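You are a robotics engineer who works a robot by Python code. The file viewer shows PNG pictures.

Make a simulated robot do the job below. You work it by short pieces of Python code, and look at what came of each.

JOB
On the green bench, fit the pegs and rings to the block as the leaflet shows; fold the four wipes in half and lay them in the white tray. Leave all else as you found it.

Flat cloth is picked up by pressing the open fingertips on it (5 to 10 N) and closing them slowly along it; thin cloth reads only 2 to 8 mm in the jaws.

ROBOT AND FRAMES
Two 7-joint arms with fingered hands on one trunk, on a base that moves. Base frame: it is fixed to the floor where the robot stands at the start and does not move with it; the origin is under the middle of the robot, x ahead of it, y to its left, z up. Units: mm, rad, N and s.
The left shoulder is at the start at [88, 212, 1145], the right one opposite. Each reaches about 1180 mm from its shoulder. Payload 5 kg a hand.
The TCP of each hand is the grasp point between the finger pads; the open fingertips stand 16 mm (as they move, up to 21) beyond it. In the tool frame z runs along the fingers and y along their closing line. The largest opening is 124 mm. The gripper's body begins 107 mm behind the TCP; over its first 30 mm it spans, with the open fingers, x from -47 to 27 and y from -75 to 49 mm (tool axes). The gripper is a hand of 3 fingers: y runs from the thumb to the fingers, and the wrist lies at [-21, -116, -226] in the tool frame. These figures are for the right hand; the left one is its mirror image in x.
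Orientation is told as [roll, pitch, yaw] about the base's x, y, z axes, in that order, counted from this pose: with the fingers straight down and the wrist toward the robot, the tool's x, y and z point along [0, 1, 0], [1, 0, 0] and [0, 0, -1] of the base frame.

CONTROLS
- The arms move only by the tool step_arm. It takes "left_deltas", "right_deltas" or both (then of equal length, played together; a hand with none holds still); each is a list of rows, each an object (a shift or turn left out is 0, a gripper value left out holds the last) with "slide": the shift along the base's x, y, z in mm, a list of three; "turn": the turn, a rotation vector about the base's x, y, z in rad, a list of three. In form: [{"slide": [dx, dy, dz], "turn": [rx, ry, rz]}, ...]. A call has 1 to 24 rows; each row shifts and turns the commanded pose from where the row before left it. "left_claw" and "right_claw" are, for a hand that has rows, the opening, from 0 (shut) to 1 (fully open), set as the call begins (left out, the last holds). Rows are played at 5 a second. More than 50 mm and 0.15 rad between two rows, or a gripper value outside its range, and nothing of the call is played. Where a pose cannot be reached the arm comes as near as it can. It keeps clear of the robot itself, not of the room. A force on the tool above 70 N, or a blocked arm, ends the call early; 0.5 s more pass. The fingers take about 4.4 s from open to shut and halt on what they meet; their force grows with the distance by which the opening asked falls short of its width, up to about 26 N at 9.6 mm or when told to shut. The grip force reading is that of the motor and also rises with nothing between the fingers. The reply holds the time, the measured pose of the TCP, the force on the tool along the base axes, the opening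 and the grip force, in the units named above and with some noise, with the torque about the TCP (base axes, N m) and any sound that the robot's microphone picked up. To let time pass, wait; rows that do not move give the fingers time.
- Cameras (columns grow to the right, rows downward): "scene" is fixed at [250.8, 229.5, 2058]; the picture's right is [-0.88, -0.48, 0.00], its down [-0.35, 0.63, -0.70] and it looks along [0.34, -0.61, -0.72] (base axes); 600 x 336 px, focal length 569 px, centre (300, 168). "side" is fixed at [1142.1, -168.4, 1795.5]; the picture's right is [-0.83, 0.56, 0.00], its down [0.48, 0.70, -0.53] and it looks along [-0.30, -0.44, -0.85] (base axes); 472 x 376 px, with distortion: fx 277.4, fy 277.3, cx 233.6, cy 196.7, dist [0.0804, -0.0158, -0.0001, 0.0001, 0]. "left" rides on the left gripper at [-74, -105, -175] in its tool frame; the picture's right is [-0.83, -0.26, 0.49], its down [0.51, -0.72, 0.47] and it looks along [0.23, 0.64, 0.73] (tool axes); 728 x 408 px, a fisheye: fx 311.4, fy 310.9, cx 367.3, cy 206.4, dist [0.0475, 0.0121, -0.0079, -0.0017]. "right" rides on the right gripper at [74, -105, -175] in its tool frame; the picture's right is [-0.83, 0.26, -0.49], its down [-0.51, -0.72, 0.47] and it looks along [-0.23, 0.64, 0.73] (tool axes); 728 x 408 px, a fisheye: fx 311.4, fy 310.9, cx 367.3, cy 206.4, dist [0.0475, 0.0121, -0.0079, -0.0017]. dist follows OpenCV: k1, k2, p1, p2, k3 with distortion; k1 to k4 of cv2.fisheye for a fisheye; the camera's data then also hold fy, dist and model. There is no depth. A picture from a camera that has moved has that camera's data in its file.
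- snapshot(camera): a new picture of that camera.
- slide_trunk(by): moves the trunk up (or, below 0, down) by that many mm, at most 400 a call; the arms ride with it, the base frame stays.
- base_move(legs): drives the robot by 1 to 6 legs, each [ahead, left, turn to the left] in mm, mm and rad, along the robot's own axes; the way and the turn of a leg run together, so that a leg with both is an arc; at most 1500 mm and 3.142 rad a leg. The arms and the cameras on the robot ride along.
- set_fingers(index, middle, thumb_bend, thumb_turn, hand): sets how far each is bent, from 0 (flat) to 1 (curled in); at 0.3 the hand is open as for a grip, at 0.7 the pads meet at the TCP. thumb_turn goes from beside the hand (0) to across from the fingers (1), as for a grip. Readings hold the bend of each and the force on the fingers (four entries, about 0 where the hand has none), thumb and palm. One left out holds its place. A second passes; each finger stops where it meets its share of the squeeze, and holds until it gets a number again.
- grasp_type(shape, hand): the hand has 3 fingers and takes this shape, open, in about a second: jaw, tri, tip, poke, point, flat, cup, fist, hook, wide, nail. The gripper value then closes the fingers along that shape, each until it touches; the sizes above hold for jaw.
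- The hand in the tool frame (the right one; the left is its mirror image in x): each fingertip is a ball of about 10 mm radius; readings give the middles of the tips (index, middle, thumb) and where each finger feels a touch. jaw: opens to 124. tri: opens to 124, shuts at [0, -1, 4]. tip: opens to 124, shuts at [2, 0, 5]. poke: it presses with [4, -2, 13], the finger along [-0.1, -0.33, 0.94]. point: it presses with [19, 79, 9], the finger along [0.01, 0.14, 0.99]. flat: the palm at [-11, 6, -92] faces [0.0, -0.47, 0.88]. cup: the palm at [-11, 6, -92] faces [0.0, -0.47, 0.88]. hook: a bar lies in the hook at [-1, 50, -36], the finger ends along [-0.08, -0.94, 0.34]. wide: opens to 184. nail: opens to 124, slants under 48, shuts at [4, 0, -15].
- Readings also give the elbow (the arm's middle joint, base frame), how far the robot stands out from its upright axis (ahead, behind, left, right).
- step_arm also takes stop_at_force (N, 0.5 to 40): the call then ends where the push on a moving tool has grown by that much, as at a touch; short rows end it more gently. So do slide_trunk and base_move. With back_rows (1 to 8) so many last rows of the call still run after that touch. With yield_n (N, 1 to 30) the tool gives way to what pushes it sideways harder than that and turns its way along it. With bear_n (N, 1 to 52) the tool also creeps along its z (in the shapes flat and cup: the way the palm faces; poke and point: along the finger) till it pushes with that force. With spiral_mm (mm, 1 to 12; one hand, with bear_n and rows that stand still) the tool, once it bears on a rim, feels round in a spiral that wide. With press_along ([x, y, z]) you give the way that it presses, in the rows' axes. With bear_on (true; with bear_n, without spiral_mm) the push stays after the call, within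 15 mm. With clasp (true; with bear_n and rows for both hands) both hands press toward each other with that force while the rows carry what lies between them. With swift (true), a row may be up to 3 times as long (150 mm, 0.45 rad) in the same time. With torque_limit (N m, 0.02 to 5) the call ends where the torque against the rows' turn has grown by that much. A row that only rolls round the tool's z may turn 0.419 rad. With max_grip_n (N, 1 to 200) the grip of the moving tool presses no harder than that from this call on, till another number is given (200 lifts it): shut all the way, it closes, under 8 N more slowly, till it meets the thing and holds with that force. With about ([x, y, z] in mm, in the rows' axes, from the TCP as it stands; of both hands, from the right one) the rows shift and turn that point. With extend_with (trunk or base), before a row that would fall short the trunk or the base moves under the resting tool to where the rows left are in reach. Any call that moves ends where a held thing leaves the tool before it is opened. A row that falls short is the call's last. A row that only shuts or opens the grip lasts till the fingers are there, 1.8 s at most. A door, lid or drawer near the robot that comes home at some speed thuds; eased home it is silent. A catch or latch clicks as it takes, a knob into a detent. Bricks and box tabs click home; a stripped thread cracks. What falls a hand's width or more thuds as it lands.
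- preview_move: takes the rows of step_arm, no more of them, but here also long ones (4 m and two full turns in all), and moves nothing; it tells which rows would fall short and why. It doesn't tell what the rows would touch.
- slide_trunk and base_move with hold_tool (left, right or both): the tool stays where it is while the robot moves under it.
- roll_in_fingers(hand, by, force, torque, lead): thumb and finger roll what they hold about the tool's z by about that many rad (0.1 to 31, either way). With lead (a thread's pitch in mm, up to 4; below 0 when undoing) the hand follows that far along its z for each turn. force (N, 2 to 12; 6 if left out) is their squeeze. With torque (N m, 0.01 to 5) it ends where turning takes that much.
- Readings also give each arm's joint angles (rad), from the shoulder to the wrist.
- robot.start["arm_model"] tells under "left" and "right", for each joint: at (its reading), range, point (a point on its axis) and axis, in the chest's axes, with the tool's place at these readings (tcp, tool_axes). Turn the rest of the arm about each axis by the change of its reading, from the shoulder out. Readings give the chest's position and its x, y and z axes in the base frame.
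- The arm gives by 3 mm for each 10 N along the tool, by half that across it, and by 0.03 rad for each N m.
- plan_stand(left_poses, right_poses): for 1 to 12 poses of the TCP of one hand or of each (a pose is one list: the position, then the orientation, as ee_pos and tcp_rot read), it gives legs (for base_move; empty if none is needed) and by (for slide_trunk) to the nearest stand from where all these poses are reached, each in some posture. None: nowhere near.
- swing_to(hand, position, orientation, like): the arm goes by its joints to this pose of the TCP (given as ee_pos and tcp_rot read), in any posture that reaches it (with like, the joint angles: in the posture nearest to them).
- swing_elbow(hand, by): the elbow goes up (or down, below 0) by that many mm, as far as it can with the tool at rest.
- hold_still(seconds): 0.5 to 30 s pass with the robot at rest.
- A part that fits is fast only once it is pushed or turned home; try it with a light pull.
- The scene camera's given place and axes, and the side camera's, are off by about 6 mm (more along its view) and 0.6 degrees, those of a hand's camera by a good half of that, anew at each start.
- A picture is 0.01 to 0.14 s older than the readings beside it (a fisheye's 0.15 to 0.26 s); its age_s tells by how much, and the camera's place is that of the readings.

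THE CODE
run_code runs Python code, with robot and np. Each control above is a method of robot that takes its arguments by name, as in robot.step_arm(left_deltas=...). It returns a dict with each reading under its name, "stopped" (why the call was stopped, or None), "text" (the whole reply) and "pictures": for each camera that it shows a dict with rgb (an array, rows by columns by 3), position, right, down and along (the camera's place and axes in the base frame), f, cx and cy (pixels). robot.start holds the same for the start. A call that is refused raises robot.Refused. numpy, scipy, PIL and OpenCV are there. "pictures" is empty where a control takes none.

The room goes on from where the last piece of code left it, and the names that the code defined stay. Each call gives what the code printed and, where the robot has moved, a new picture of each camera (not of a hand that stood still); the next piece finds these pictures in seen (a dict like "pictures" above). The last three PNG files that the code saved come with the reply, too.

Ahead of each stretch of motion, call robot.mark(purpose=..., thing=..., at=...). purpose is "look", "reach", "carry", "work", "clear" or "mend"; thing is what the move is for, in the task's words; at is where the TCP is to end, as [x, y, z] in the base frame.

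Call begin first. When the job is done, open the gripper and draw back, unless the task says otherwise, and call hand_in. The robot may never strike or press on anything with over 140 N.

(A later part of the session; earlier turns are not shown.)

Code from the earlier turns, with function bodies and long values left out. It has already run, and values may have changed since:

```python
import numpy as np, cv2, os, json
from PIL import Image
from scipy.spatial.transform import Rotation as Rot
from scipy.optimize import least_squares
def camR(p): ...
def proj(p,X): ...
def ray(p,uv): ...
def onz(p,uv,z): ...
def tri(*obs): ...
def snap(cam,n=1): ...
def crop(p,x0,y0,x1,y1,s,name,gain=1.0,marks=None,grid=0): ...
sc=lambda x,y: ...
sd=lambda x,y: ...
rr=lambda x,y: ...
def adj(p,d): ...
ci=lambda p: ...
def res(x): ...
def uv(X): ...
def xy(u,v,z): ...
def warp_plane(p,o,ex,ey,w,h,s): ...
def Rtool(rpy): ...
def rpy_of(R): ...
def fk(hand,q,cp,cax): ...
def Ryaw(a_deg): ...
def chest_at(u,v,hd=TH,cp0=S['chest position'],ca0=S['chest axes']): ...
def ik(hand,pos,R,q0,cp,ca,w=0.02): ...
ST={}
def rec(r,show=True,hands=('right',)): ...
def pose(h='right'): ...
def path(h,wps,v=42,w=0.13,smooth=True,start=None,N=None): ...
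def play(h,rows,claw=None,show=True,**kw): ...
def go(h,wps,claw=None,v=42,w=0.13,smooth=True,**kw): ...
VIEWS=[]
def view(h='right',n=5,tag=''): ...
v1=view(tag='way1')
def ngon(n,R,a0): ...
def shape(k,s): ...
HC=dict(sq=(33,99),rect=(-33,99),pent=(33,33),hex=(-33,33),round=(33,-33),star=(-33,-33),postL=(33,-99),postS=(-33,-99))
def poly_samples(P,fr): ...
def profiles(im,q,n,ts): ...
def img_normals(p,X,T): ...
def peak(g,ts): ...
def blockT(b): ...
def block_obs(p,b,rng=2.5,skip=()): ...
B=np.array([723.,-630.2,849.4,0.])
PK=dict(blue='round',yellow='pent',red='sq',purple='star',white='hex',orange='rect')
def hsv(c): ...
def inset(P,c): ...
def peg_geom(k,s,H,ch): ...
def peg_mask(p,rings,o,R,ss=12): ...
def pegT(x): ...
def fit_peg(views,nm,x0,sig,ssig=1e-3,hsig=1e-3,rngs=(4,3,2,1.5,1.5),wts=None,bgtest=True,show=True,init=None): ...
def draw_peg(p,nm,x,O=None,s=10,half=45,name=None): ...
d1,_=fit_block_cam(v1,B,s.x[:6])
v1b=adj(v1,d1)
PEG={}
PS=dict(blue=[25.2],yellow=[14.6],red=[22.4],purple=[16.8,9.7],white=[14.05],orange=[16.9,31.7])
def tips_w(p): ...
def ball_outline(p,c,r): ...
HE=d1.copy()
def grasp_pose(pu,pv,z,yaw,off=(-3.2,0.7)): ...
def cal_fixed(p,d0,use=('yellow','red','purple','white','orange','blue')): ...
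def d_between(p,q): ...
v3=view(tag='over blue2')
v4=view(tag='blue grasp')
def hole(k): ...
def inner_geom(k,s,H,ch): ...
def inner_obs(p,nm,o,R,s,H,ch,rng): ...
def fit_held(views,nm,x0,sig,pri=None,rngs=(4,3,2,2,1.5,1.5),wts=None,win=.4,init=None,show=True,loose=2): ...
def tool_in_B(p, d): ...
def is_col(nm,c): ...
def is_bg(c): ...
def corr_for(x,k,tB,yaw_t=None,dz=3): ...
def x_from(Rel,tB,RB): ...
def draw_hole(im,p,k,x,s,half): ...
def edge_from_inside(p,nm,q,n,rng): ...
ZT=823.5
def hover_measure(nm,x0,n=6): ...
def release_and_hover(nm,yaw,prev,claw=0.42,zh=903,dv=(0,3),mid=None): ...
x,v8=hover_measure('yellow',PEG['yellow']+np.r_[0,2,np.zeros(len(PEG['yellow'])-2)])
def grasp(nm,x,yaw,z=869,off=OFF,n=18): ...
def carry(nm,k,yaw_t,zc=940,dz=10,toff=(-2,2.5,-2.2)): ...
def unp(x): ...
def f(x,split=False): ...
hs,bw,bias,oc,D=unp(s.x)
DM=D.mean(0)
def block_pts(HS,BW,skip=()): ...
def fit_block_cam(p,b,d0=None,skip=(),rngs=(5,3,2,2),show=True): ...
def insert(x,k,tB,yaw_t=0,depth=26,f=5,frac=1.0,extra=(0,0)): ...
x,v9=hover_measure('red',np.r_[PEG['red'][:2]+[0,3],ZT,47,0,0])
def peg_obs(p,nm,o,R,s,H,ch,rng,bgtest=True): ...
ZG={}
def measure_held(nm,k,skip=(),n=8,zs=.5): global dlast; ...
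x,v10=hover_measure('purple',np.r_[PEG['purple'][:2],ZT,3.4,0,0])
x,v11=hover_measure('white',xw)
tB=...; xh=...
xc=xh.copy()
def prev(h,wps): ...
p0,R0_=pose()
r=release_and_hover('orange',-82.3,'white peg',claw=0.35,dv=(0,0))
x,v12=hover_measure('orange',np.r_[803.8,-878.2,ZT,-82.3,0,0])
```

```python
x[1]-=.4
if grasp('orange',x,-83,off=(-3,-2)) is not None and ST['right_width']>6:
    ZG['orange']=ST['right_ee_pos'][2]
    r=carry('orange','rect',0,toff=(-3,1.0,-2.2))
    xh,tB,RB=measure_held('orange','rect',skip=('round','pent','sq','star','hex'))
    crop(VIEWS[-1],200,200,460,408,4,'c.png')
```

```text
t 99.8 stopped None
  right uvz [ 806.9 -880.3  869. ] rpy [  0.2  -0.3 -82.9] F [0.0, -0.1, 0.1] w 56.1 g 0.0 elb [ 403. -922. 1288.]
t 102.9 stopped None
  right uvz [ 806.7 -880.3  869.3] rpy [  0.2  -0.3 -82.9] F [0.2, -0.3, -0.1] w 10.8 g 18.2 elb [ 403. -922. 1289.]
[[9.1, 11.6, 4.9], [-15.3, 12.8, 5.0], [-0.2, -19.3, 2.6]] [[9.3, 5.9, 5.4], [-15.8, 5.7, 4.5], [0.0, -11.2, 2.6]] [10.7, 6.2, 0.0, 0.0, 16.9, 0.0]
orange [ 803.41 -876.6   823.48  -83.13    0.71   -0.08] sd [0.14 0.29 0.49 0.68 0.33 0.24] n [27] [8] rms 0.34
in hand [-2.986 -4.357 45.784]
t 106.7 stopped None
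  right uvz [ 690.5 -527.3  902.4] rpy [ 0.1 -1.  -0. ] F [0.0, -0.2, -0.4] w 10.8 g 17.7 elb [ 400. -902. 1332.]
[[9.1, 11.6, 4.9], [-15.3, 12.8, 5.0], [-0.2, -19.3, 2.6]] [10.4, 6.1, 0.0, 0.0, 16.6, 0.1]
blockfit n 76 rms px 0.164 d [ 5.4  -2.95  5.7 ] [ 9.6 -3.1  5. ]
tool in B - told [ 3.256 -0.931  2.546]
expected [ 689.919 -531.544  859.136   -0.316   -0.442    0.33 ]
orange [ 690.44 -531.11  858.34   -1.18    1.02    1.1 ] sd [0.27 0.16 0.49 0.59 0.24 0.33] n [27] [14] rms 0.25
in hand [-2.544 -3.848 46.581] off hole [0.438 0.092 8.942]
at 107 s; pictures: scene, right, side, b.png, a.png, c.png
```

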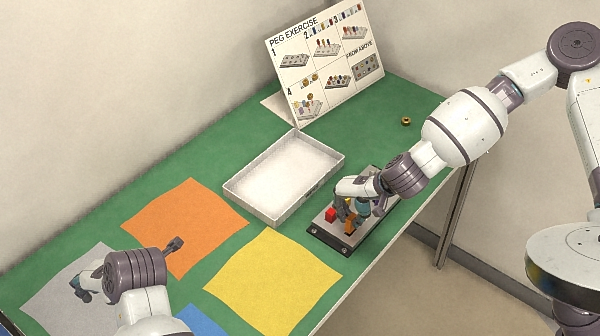

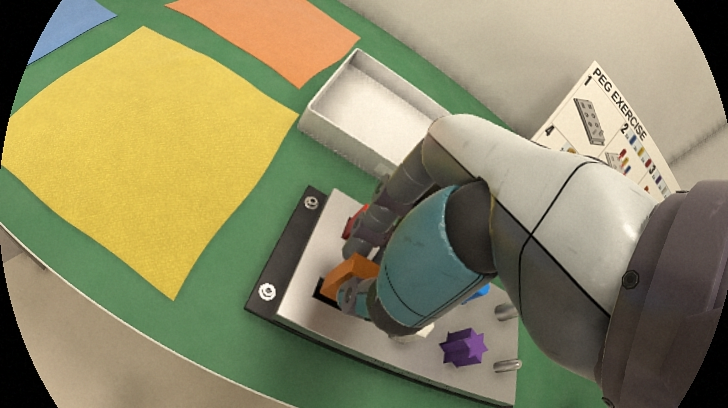

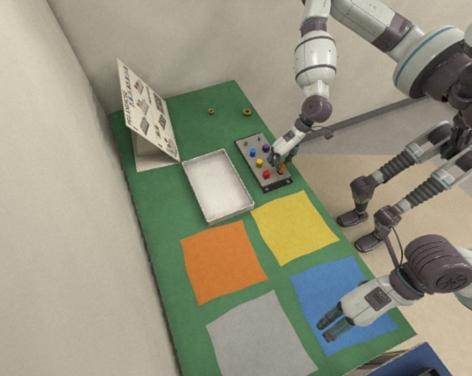

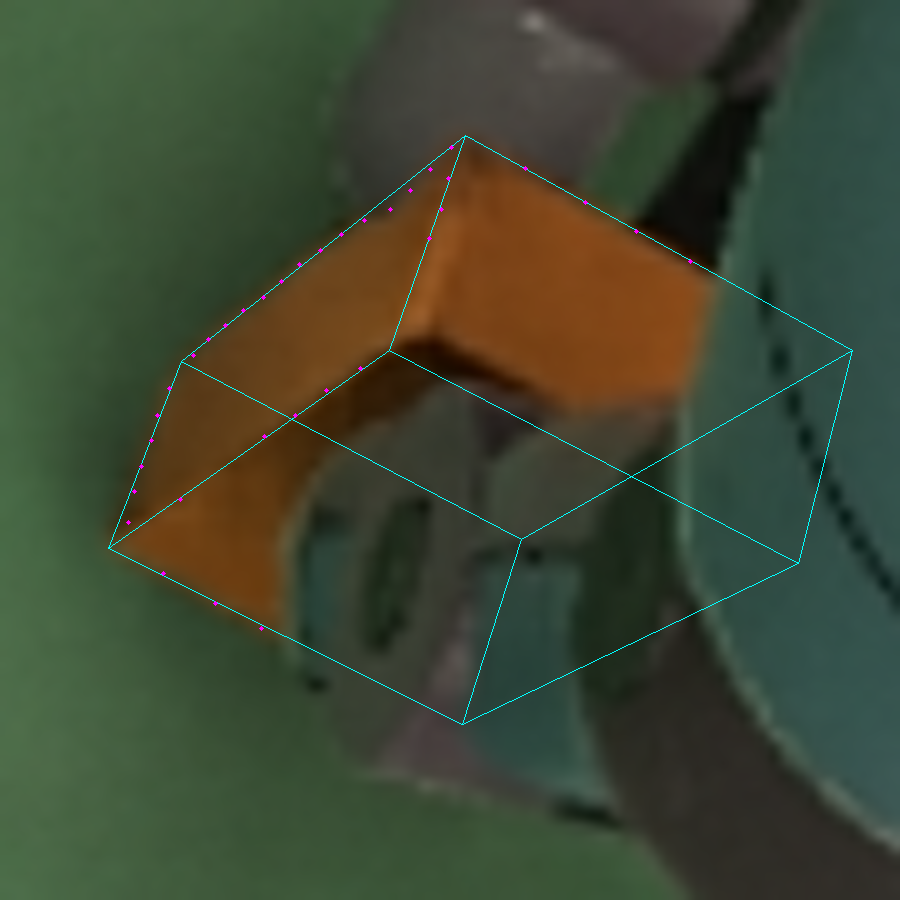

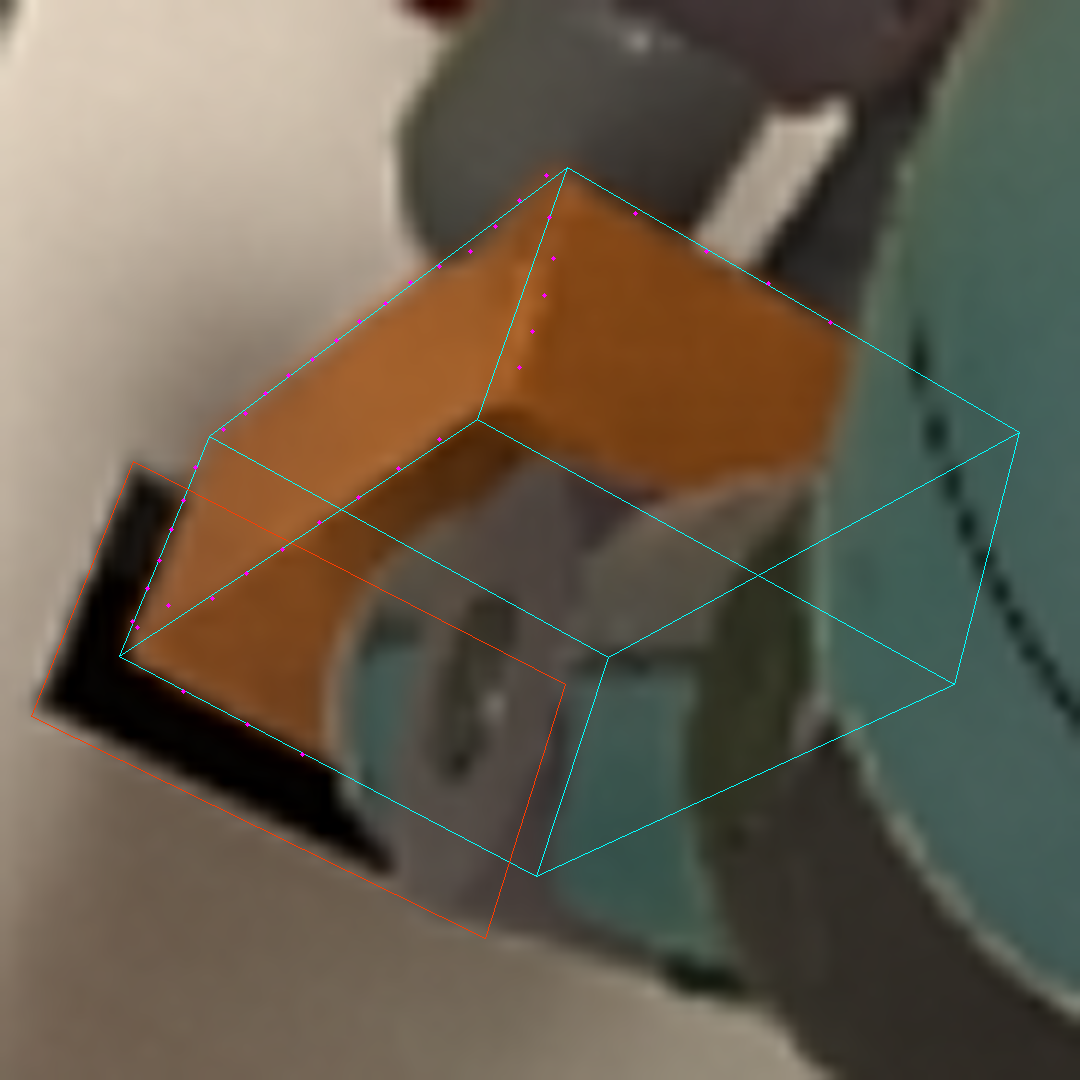

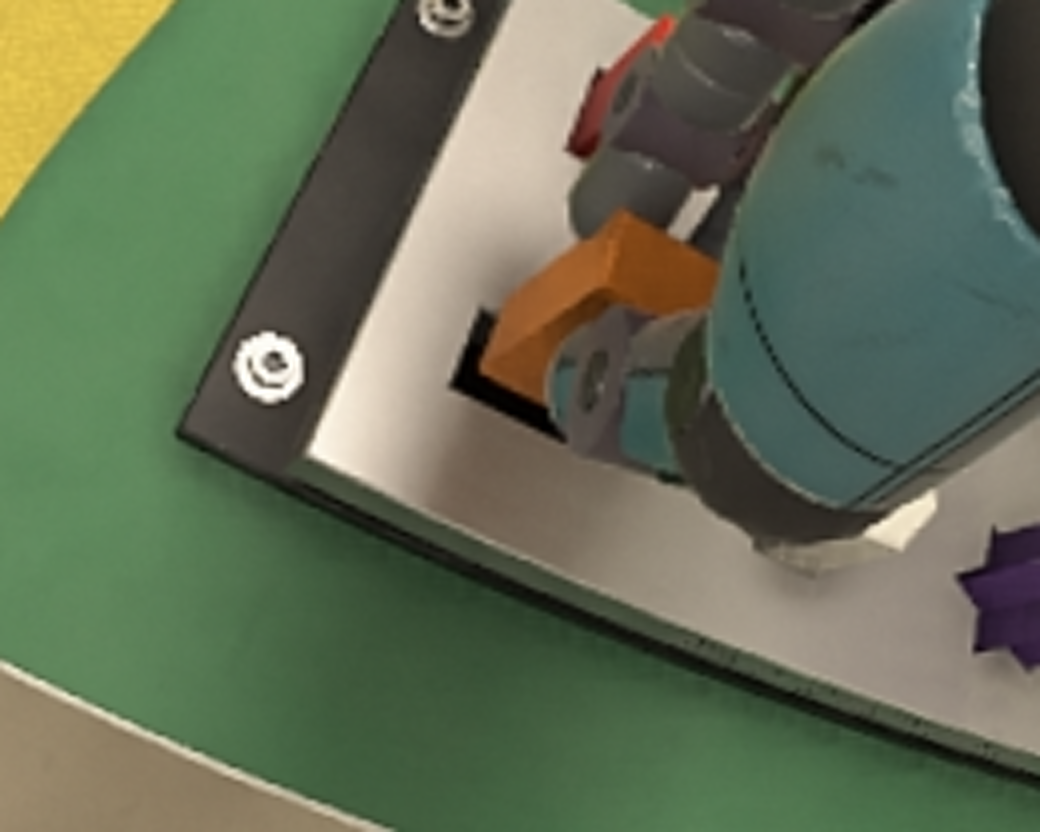

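```python
robot.mark(purpose='work',thing='orange peg',at=list(hole('rect')+[0,0,26]))
dep=insert(xh,'rect',tB,0,frac=.7,extra=(0,0))
print('above pick height',ST['right_ee_pos'][2]-ZG['orange'])
def circ(c,r,z,R=np.eye(3),n=48):
    t=np.linspace(0,2*np.pi,n,endpoint=False); return c+np.c_[r*np.cos(t),r*np.sin(t),0*t+z]@R.T
def overlay(p,curves,center,half=35,s=10,gain=1.0):
    c=proj(p,center)[0].astype(int); x0,y0=max(c[0]-half,0),max(c[1]-half,0); im=crop(p,x0,y0,x0+2*half,y0+2*half,s,None,gain=gain)
    im=np.ascontiguousarray(np.pad(im,((0,2*half*s-im.shape[0]),(0,2*half*s-im.shape[1]),(0,0))))
    for X in curves:
        for q in (proj(p,X)-[x0,y0]+.5)*s-.5: cv2.circle(im,(int(round(q[0])),int(round(q[1]))),1,(255,0,255),-1)
    return im
def ringc(c,ro,ri,h,R=np.eye(3)): return [circ(c,ro,0,R),circ(c,ro,h,R),circ(c,ri,h,R)]
cL=xy(655,-941,ZT); cS=xy(821,-1018,ZT)
Image.fromarray(np.vstack([np.hstack([overlay(adj(p,HE),ringc(cL,21,10.5,16),cL+[0,0,8],35,7) for p in (v10,v11,v8)]),np.hstack([overlay(adj(p,HE),ringc(cS,14,6.5,16),cS+[0,0,8],35,7) for p in (v10,v3,v8)])])).save('a.png')
d8,_=fit_block_cam(v8,B,HE,skip=('round',))
Image.fromarray(np.vstack([np.hstack([overlay(p,[circ(hole(k),r_,0),circ(hole(k),r_,28)],hole(k)+[0,0,14],25,14) for p in (v1b,adj(v8,d8))]) for k,r_ in (('postL',9.5),('postS',5.5))])).save('b.png')
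```

```text
shift [-1.14  0.54 -5.94] turn [-0.84 -0.63  1.18] 8
t 109.0 stopped stopped in row 8 (right hand): the force on the tool changed by as much as was asked; the commanded pose now lies on the row's line, as far along as the tool got
  right uvz [ 690.3 -526.3  875.2] rpy [-0.7 -1.8  1.2] F [0.1, -0.6, 0.7] w 10.8 g 17.5 elb [ 412. -899. 1317.]
STOPPED stopped in row 8 (right hand): the force on the tool changed by as much as was asked; the commanded pose now lies on the row's line, as far along as the tool got
foot below rim 18.3 [11.6, 6.3, 0.1, 0.0, 17.8, 0.1] [0.07, 0.01, 0.04]
above pick height 5.900000000000091
blockfit n 223 rms px 0.141 d [ 4.14 -0.28  3.84] [ 4.5 -6.8 -8. ]
at 109 s; pictures: scene, right, side, a.png, b.png
```

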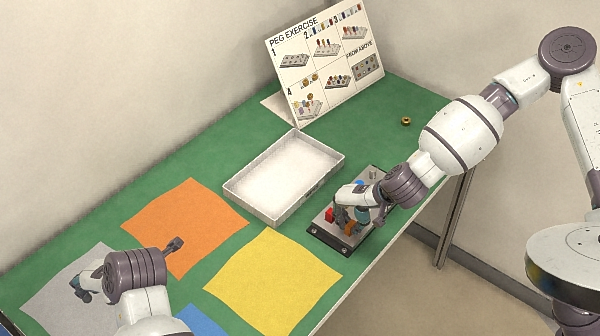

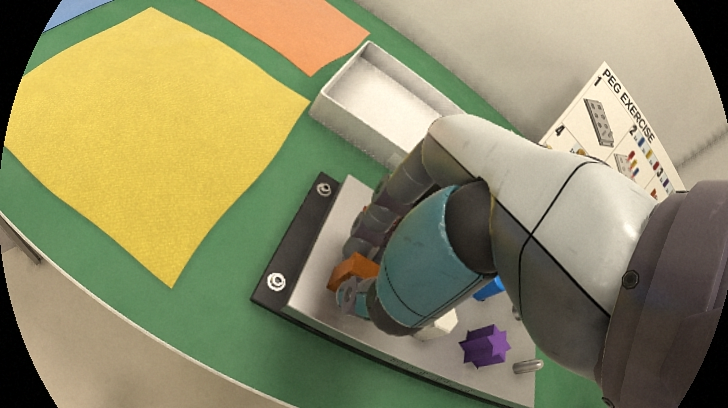

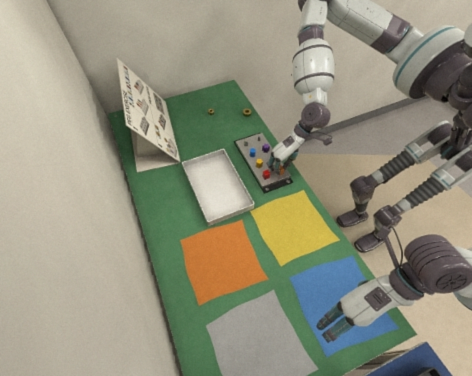

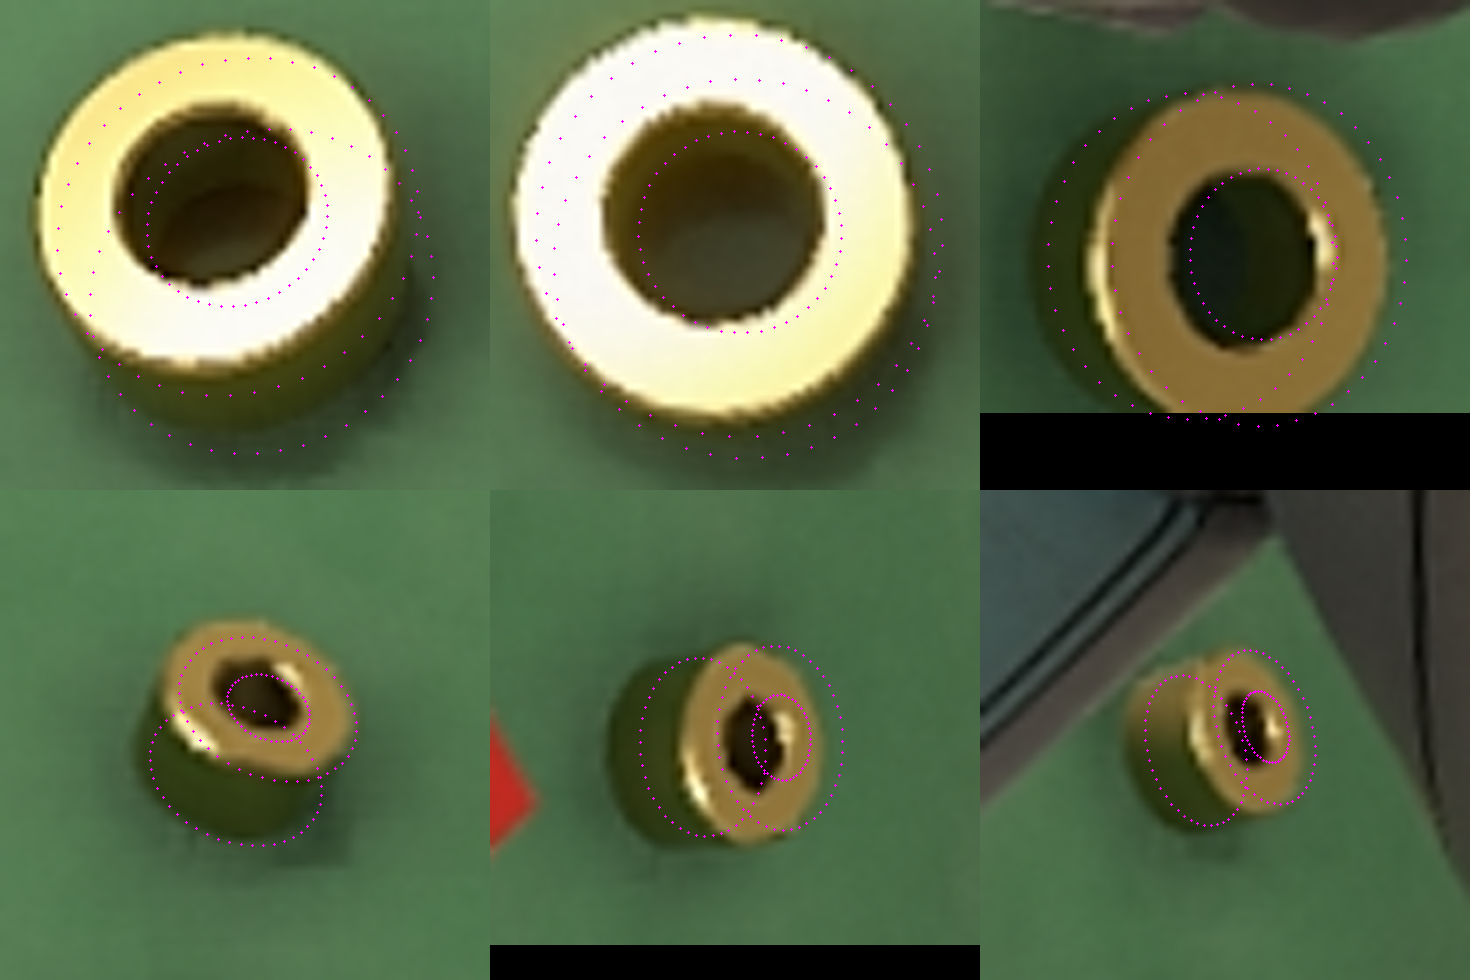

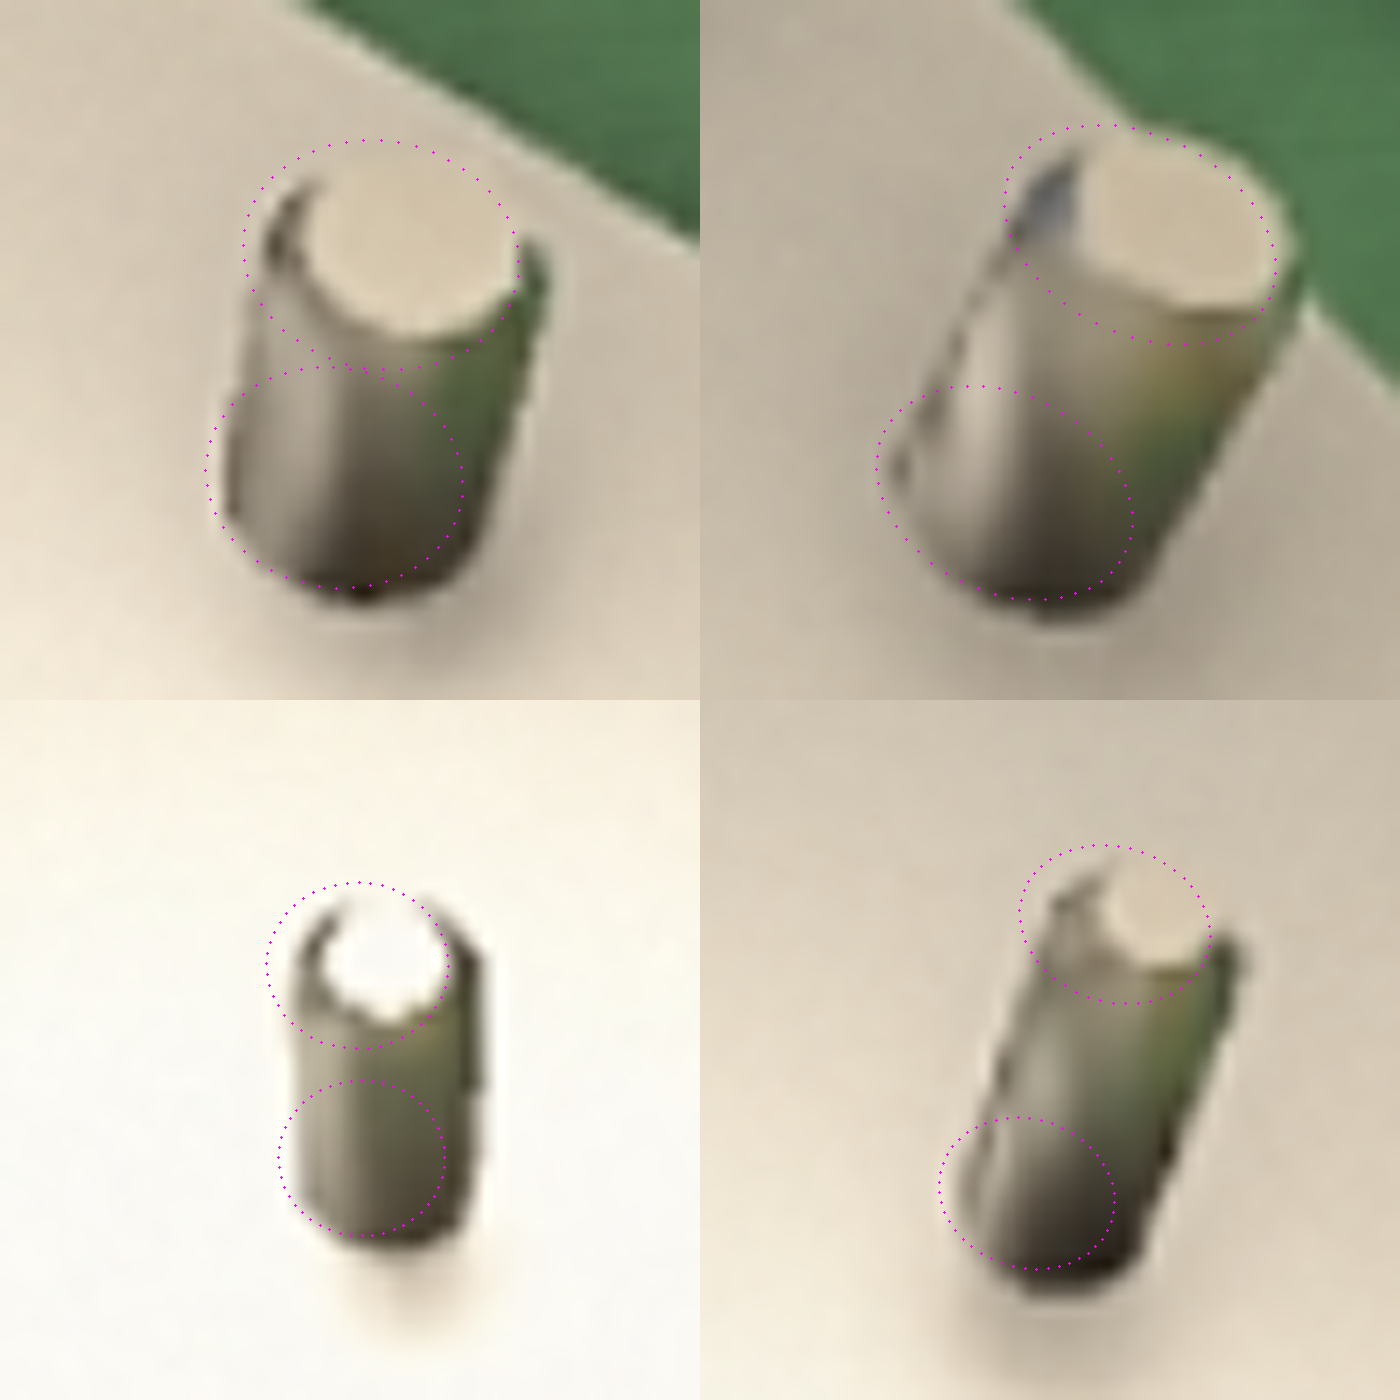

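```python
v8b=adj(v8,d8); v1b=adj(v1,D[0])
def cpix(p,center,half,s,X,Y): c=proj(p,center)[0].astype(int); return (max(c[0]-half,0)+(X+.5)/s-.5,max(c[1]-half,0)+(Y+.5)/s-.5)
v1o=adj(v1,d1)
for k,a,b in (('postL',(412,245),(485,222)),('postS',(385,255),(455,210))):
    c=hole(k)+[0,0,14]; X,e=tri((v1b,cpix(v1o,c,25,14,*a)),(v8b,cpix(v8b,c,25,14,*b))); print(k,uv(X),e,uv(X-hole(k)))
HC['postL']=(33,-101); HC['postS']=(-33,-101)
def postc(k,r_): return [circ(hole(k),r_,0),circ(hole(k),r_,28),circ(hole(k),r_-2,30)]
d4,_=fit_block_cam(v4,B,DM); d3,_=fit_block_cam(v3,B,DM)
Image.fromarray(np.vstack([np.hstack([overlay(p,postc(k,r_),hole(k)+[0,0,14],28,9) for p in (v1b,v8b,adj(v3,d3))]) for k,r_ in (('postL',10),('postS',6))])).save('b.png')
cL=xy(656.3,-937.8,ZT); cS=xy(821,-1014.8,ZT)
Image.fromarray(np.vstack([np.hstack([overlay(adj(p,HE),ringc(cL,22,11,16),cL+[0,0,8],35,7) for p in (v10,v11,v8)]),np.hstack([overlay(adj(p,HE),ringc(cS,15,7,16),cS+[0,0,8],35,7) for p in (v10,v3,v8)])])).save('a.png')
```

```text
postL [ 754.927 -731.998  882.027] [0.1, 0.1] [-1.073 -2.798 32.627]
postS [ 689.863 -731.512  881.496] [0.1, 0.1] [-0.137 -2.312 32.096]
blockfit n 61 rms px 0.116 d [6.53 2.82 4.81] [ 5.1 -2.   1.3]
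blockfit n 75 rms px 0.121 d [7.33 3.32 4.87] [ 4.  -1.6  0.5]
at 109 s; pictures: b.png, a.png
```

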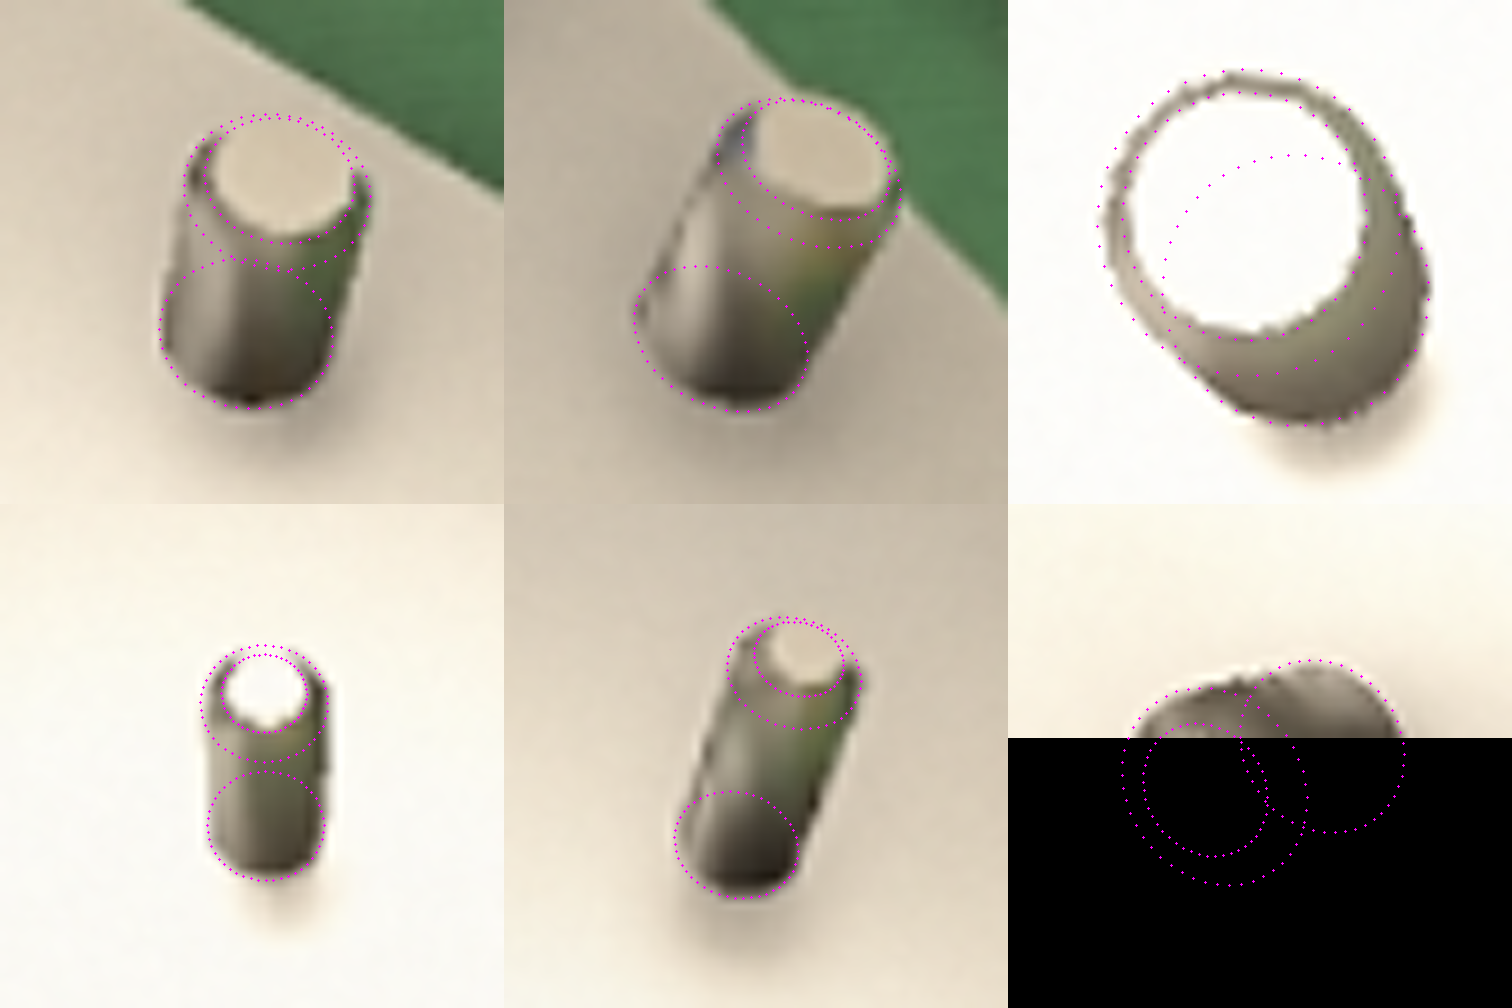

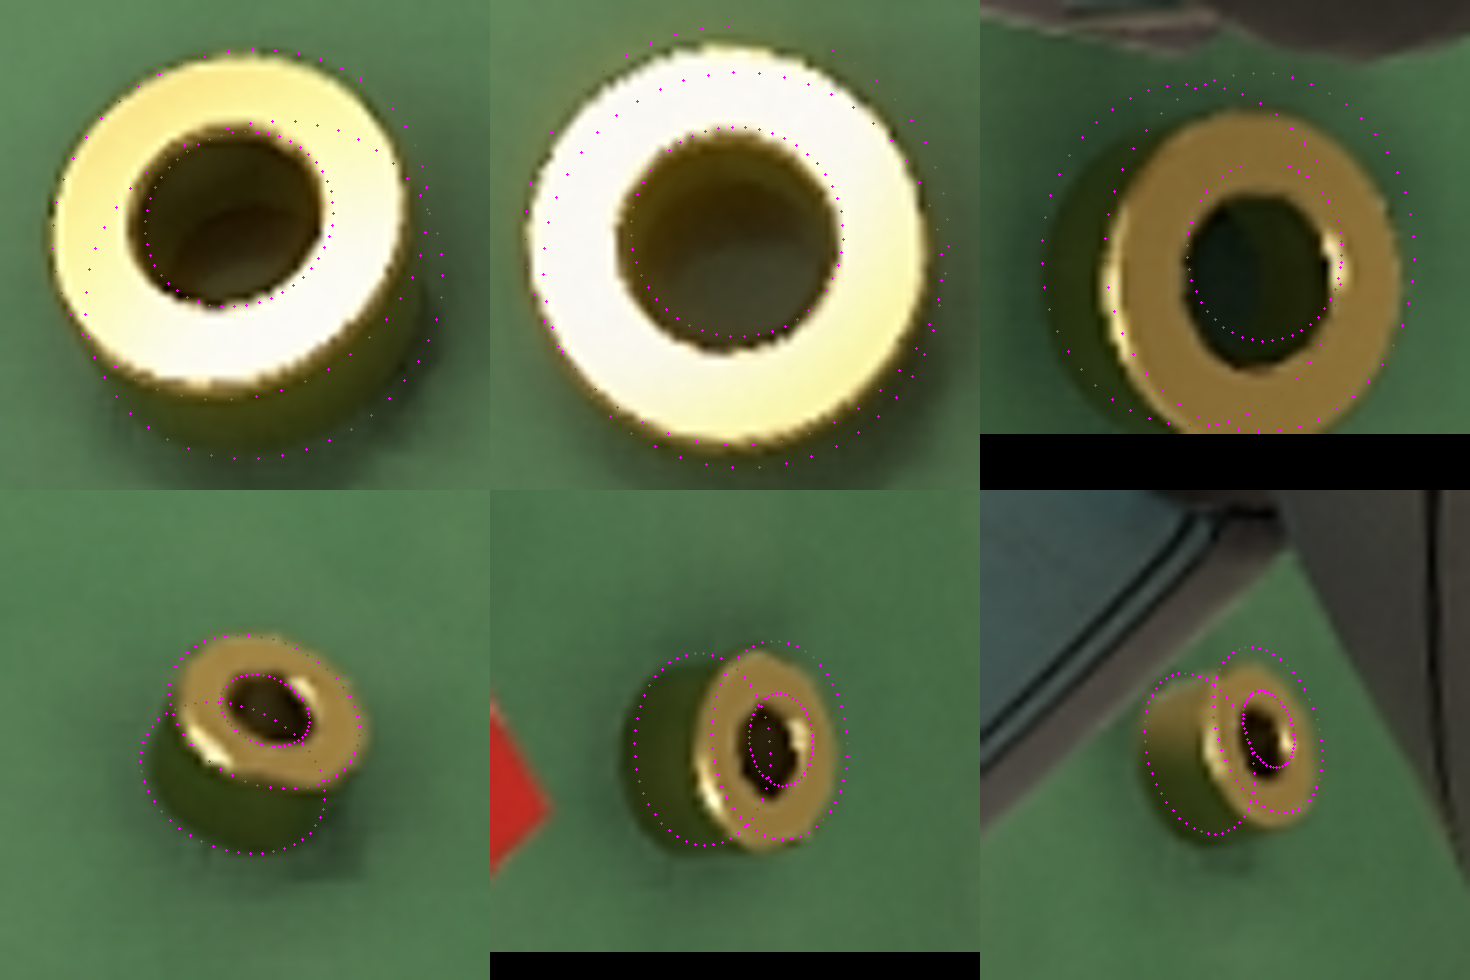

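```python
HC['postL']=(32.8,-101.3); HC['postS']=(-33,-101.2)
PH=16.; PK['ringS']=PK['ringL']='round'; PS['ringS']=[30.]; PS['ringL']=[43.]
_ic=is_col
def is_col(nm,c):
    if nm.startswith('ring'):
        h,s,v=hsv(c).T; return (h>22)&(h<92)&(s>.42)
    return _ic(nm,c)
p0,R0_=pose()
robot.mark(purpose='clear',thing='orange peg',at=list(p0+[0,0,35]))
r=play('right',[{}]*3+path('right',[(p0+[0,0,34],R0_)],v=17,smooth=False),claw=0.30,show=False)
g,R=grasp_pose(820,-1014,868,0,(-3.8,-1))
robot.mark(purpose='reach',thing='small ring',at=list(g-[0,0,27]))
p1,_=pose(); a=p1+(g-p1)*.12; a[2]=926; b=p1+(g-p1)*.6; b[2]=926; c=p1+(g-p1)*.97; c[2]=895
r=go('right',[(a,R),(b,R),(c,R),(g,R,25)],claw=0.44)
print(r['right_fingertips'])
v13=view(tag='over ringS',n=6); p=adj(v13,HE)
x,O=fit_peg([p],'ringS',[820,-1014,ZT,0,0,0],[10,10,1e-3,1e-3,1e-3,1e-3],rngs=(6,4,3,2,1.5))
x_,_=fit_peg([p],'ringS',x[:6],[10,10,1e-3,1e-3,1e-3,1e-3],ssig=1,hsig=1,rngs=(2,1.5))
Image.fromarray(overlay(p,ringc(xy(*x[:3]),15,7,16),xy(*x[:3])+[0,0,8],45,10)).save('a.png')
```

```text
t 114.7 stopped None
  right uvz [  820.5 -1010.1   867.4] rpy [ 0.2  0.3 -0. ] F [0.2, 0.3, -0.2] w 54.3 g 0.1 elb [  285. -1019.  1230.]
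[[9.3, 36.5, 5.1], [-15.7, 36.8, 5.2], [0.2, -37.3, 4.4]]
ringS [  820.31 -1013.78   823.5      0.      -0.       0.      30.      16.  ] sd [0.08 0.05 0.   0.   0.   0.   0.   0.  ] n [67] rms 0.52
ringS [  819.33 -1012.97   823.5      0.      -0.       0.      29.28    18.68] sd [0.09 0.1  0.   0.   0.   0.   0.14 0.3 ] n [66] rms 0.37
at 115 s; pictures: scene, right, side, a.png
```

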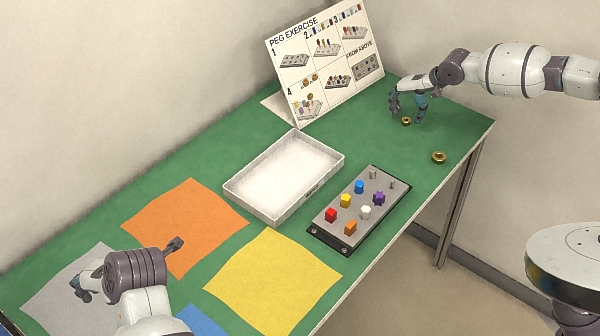

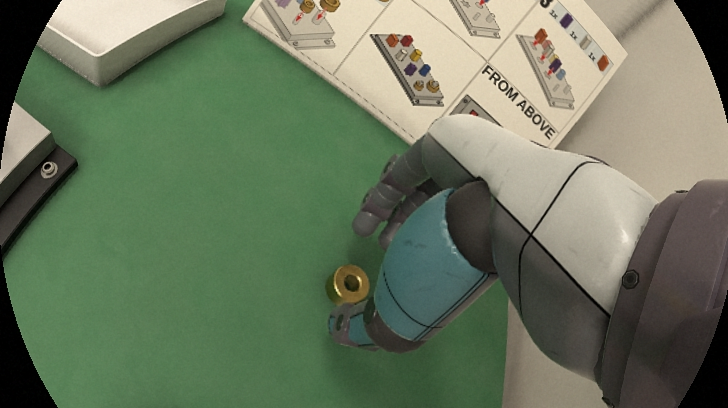

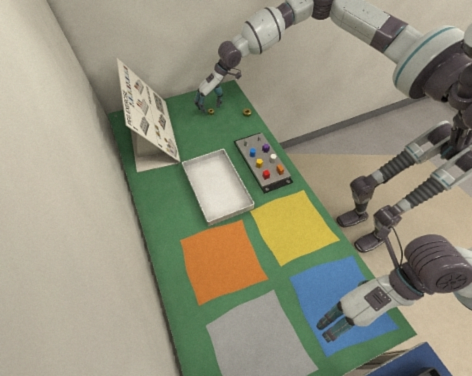

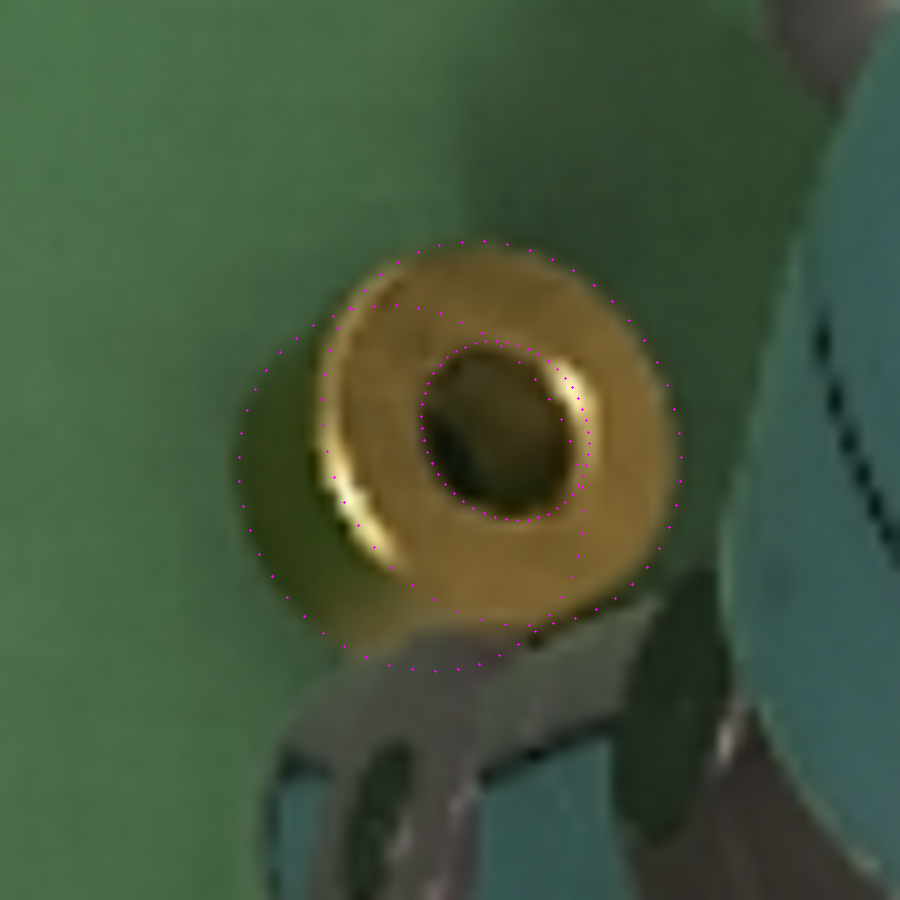

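```python
def center_from_tips(T,RR):
    T=np.array(T)[:,:2]; s=least_squares(lambda c:np.linalg.norm(T-c[:2],axis=1)-c[2],[-4,-1,RR]); return s.x
def grasp_ring(nm,word,c,yaw,z=840.5,off=(-4,-1.5)):
    g,R=grasp_pose(c[0],c[1],z,yaw,off)
    robot.mark(purpose='reach',thing=word,at=list(g))
    r=go('right',[(g+[0,0,15],R),(g,R)],v=14,stop_at_force=4,smooth=False)
    if r['stopped']: return None
    r=play('right',[{}]*2,claw=0.0,max_grip_n=16)
    print(r['right_fingertips'],r['right_touch'],r['right_finger forces'],center_from_tips(r['right_fingertips'],23),center_from_tips(r['right_touch'],15))
    ZG[nm]=r['right_ee_pos'][2]; return r
def carry_ring(nm,word,k,yaw,toff,dz=9):
    p0,R0_=pose(); c=center_from_tips(ST['right_fingertips'],23); R=Ryaw(yaw)
    tg=hole(k)+xy(*toff,0)-R@np.array([c[0],c[1],0]); tg[2]=ZG[nm]+24+31.5+dz
    robot.mark(purpose='carry',thing=word,at=list(tg-[0,0,31.5+dz]))
    a=p0+(tg-p0)*.1; a[2]=895; b=p0+(tg-p0)*.6; b[2]=918; c_=p0+(tg-p0)*.97; c_[2]=916
    r=go('right',[(p0+[0,0,25],R0_,25),(a,R0_),(b,R),(c_,R),(tg,R,20)])
    print(r['right_fingertips'],r['right_touch'],r['right_finger forces'],center_from_tips(r['right_fingertips'],23),center_from_tips(r['right_touch'],15))
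def show_ring(nm,k,ro,ri,c=None,tilt=(0,0),v=None,d=None,name='a.png'):
    p=adj(v,d); tB,RB=tool_in_B(v,d)
    if c is None:
        cc=center_from_tips(ST['right_fingertips'],23); c=tB+RB@np.array([cc[0],cc[1],ZG[nm]-ZT])
    R=pegT([0,0,0,0,*tilt])[1]; print('ring foot - post',uv(c-hole(k)))
    Image.fromarray(overlay(p,ringc(c,ro,ri,17,R)+[circ(hole(k),ri-1,0)],c+[0,0,0],55,10,gain=1.2)).save(name); return c
SK=('round','pent','sq','star','hex','rect')
if grasp_ring('ringS','small ring',(820,-1013.6),0) is not None and ST['right_width']>12:
    v14=view(tag='ringS grasp')
    carry_ring('ringS','small ring','postS',0,(-1.5,.8))
    v15=view(tag='ringS over',n=8); d15,ob=fit_block_cam(v15,B,DM,skip=SK); print(uv(tool_in_B(v15,d15)[0]-v15['tcp']))
    c=show_ring('ringS','postS',15,7,v=v15,d=d15)
    crop(v14,305,220,415,330,10,'b.png',gain=1.2)
```

```text
t 116.1 stopped None
  right uvz [  822.  -1009.5   841.9] rpy [-0.2 -0.1 -0. ] F [0.1, -0.4, 2.2] w 54.3 g 0.1 elb [  291. -1017.  1224.]
t 118.7 stopped None
  right uvz [  821.3 -1009.5   841.8] rpy [-0.2  0.  -0. ] F [-0.9, 0.5, 2.5] w 20.1 g 16.1 elb [  291. -1017.  1224.]
[[8.5, 15.4, 3.6], [-15.8, 17.8, 4.7], [-0.3, -23.8, 2.8]] [[4.7, 8.9, 4.2], [-12.6, 11.4, 5.8], [-1.1, -18.0, 5.2]] [6.7, 6.2, 0.0, 0.1, 14.8, 0.0] [-5.492 -2.047 22.364] [-5.836 -2.904 15.822]
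t 121.5 stopped None
  right uvz [ 691.1 -724.8  905.6] rpy [-0.1 -0.1 -0.1] F [-0.1, 0.1, -0.6] w 21.3 g 15.6 elb [  257. -1020.  1275.]
[[8.2, 14.9, 3.7], [-15.8, 17.8, 4.7], [-0.8, -23.3, 2.7]] [[3.0, 9.3, 3.9], [-11.7, 11.6, 5.2], [-3.2, -15.6, 3.4]] [7.9, 7.2, 0.0, 0.0, 12.5, 0.0] [-6.007 -1.913 22.012] [-6.239 -1.621 14.305]
blockfit n 54 rms px 0.113 d [ 5.24 -0.14  3.82] [1.7 0.3 1.2]
[ 1.195 -0.293  2.565]
ring foot - post [ 0.42   0.187 40.483]
at 122 s; pictures: scene, right, side, a.png, b.png
```

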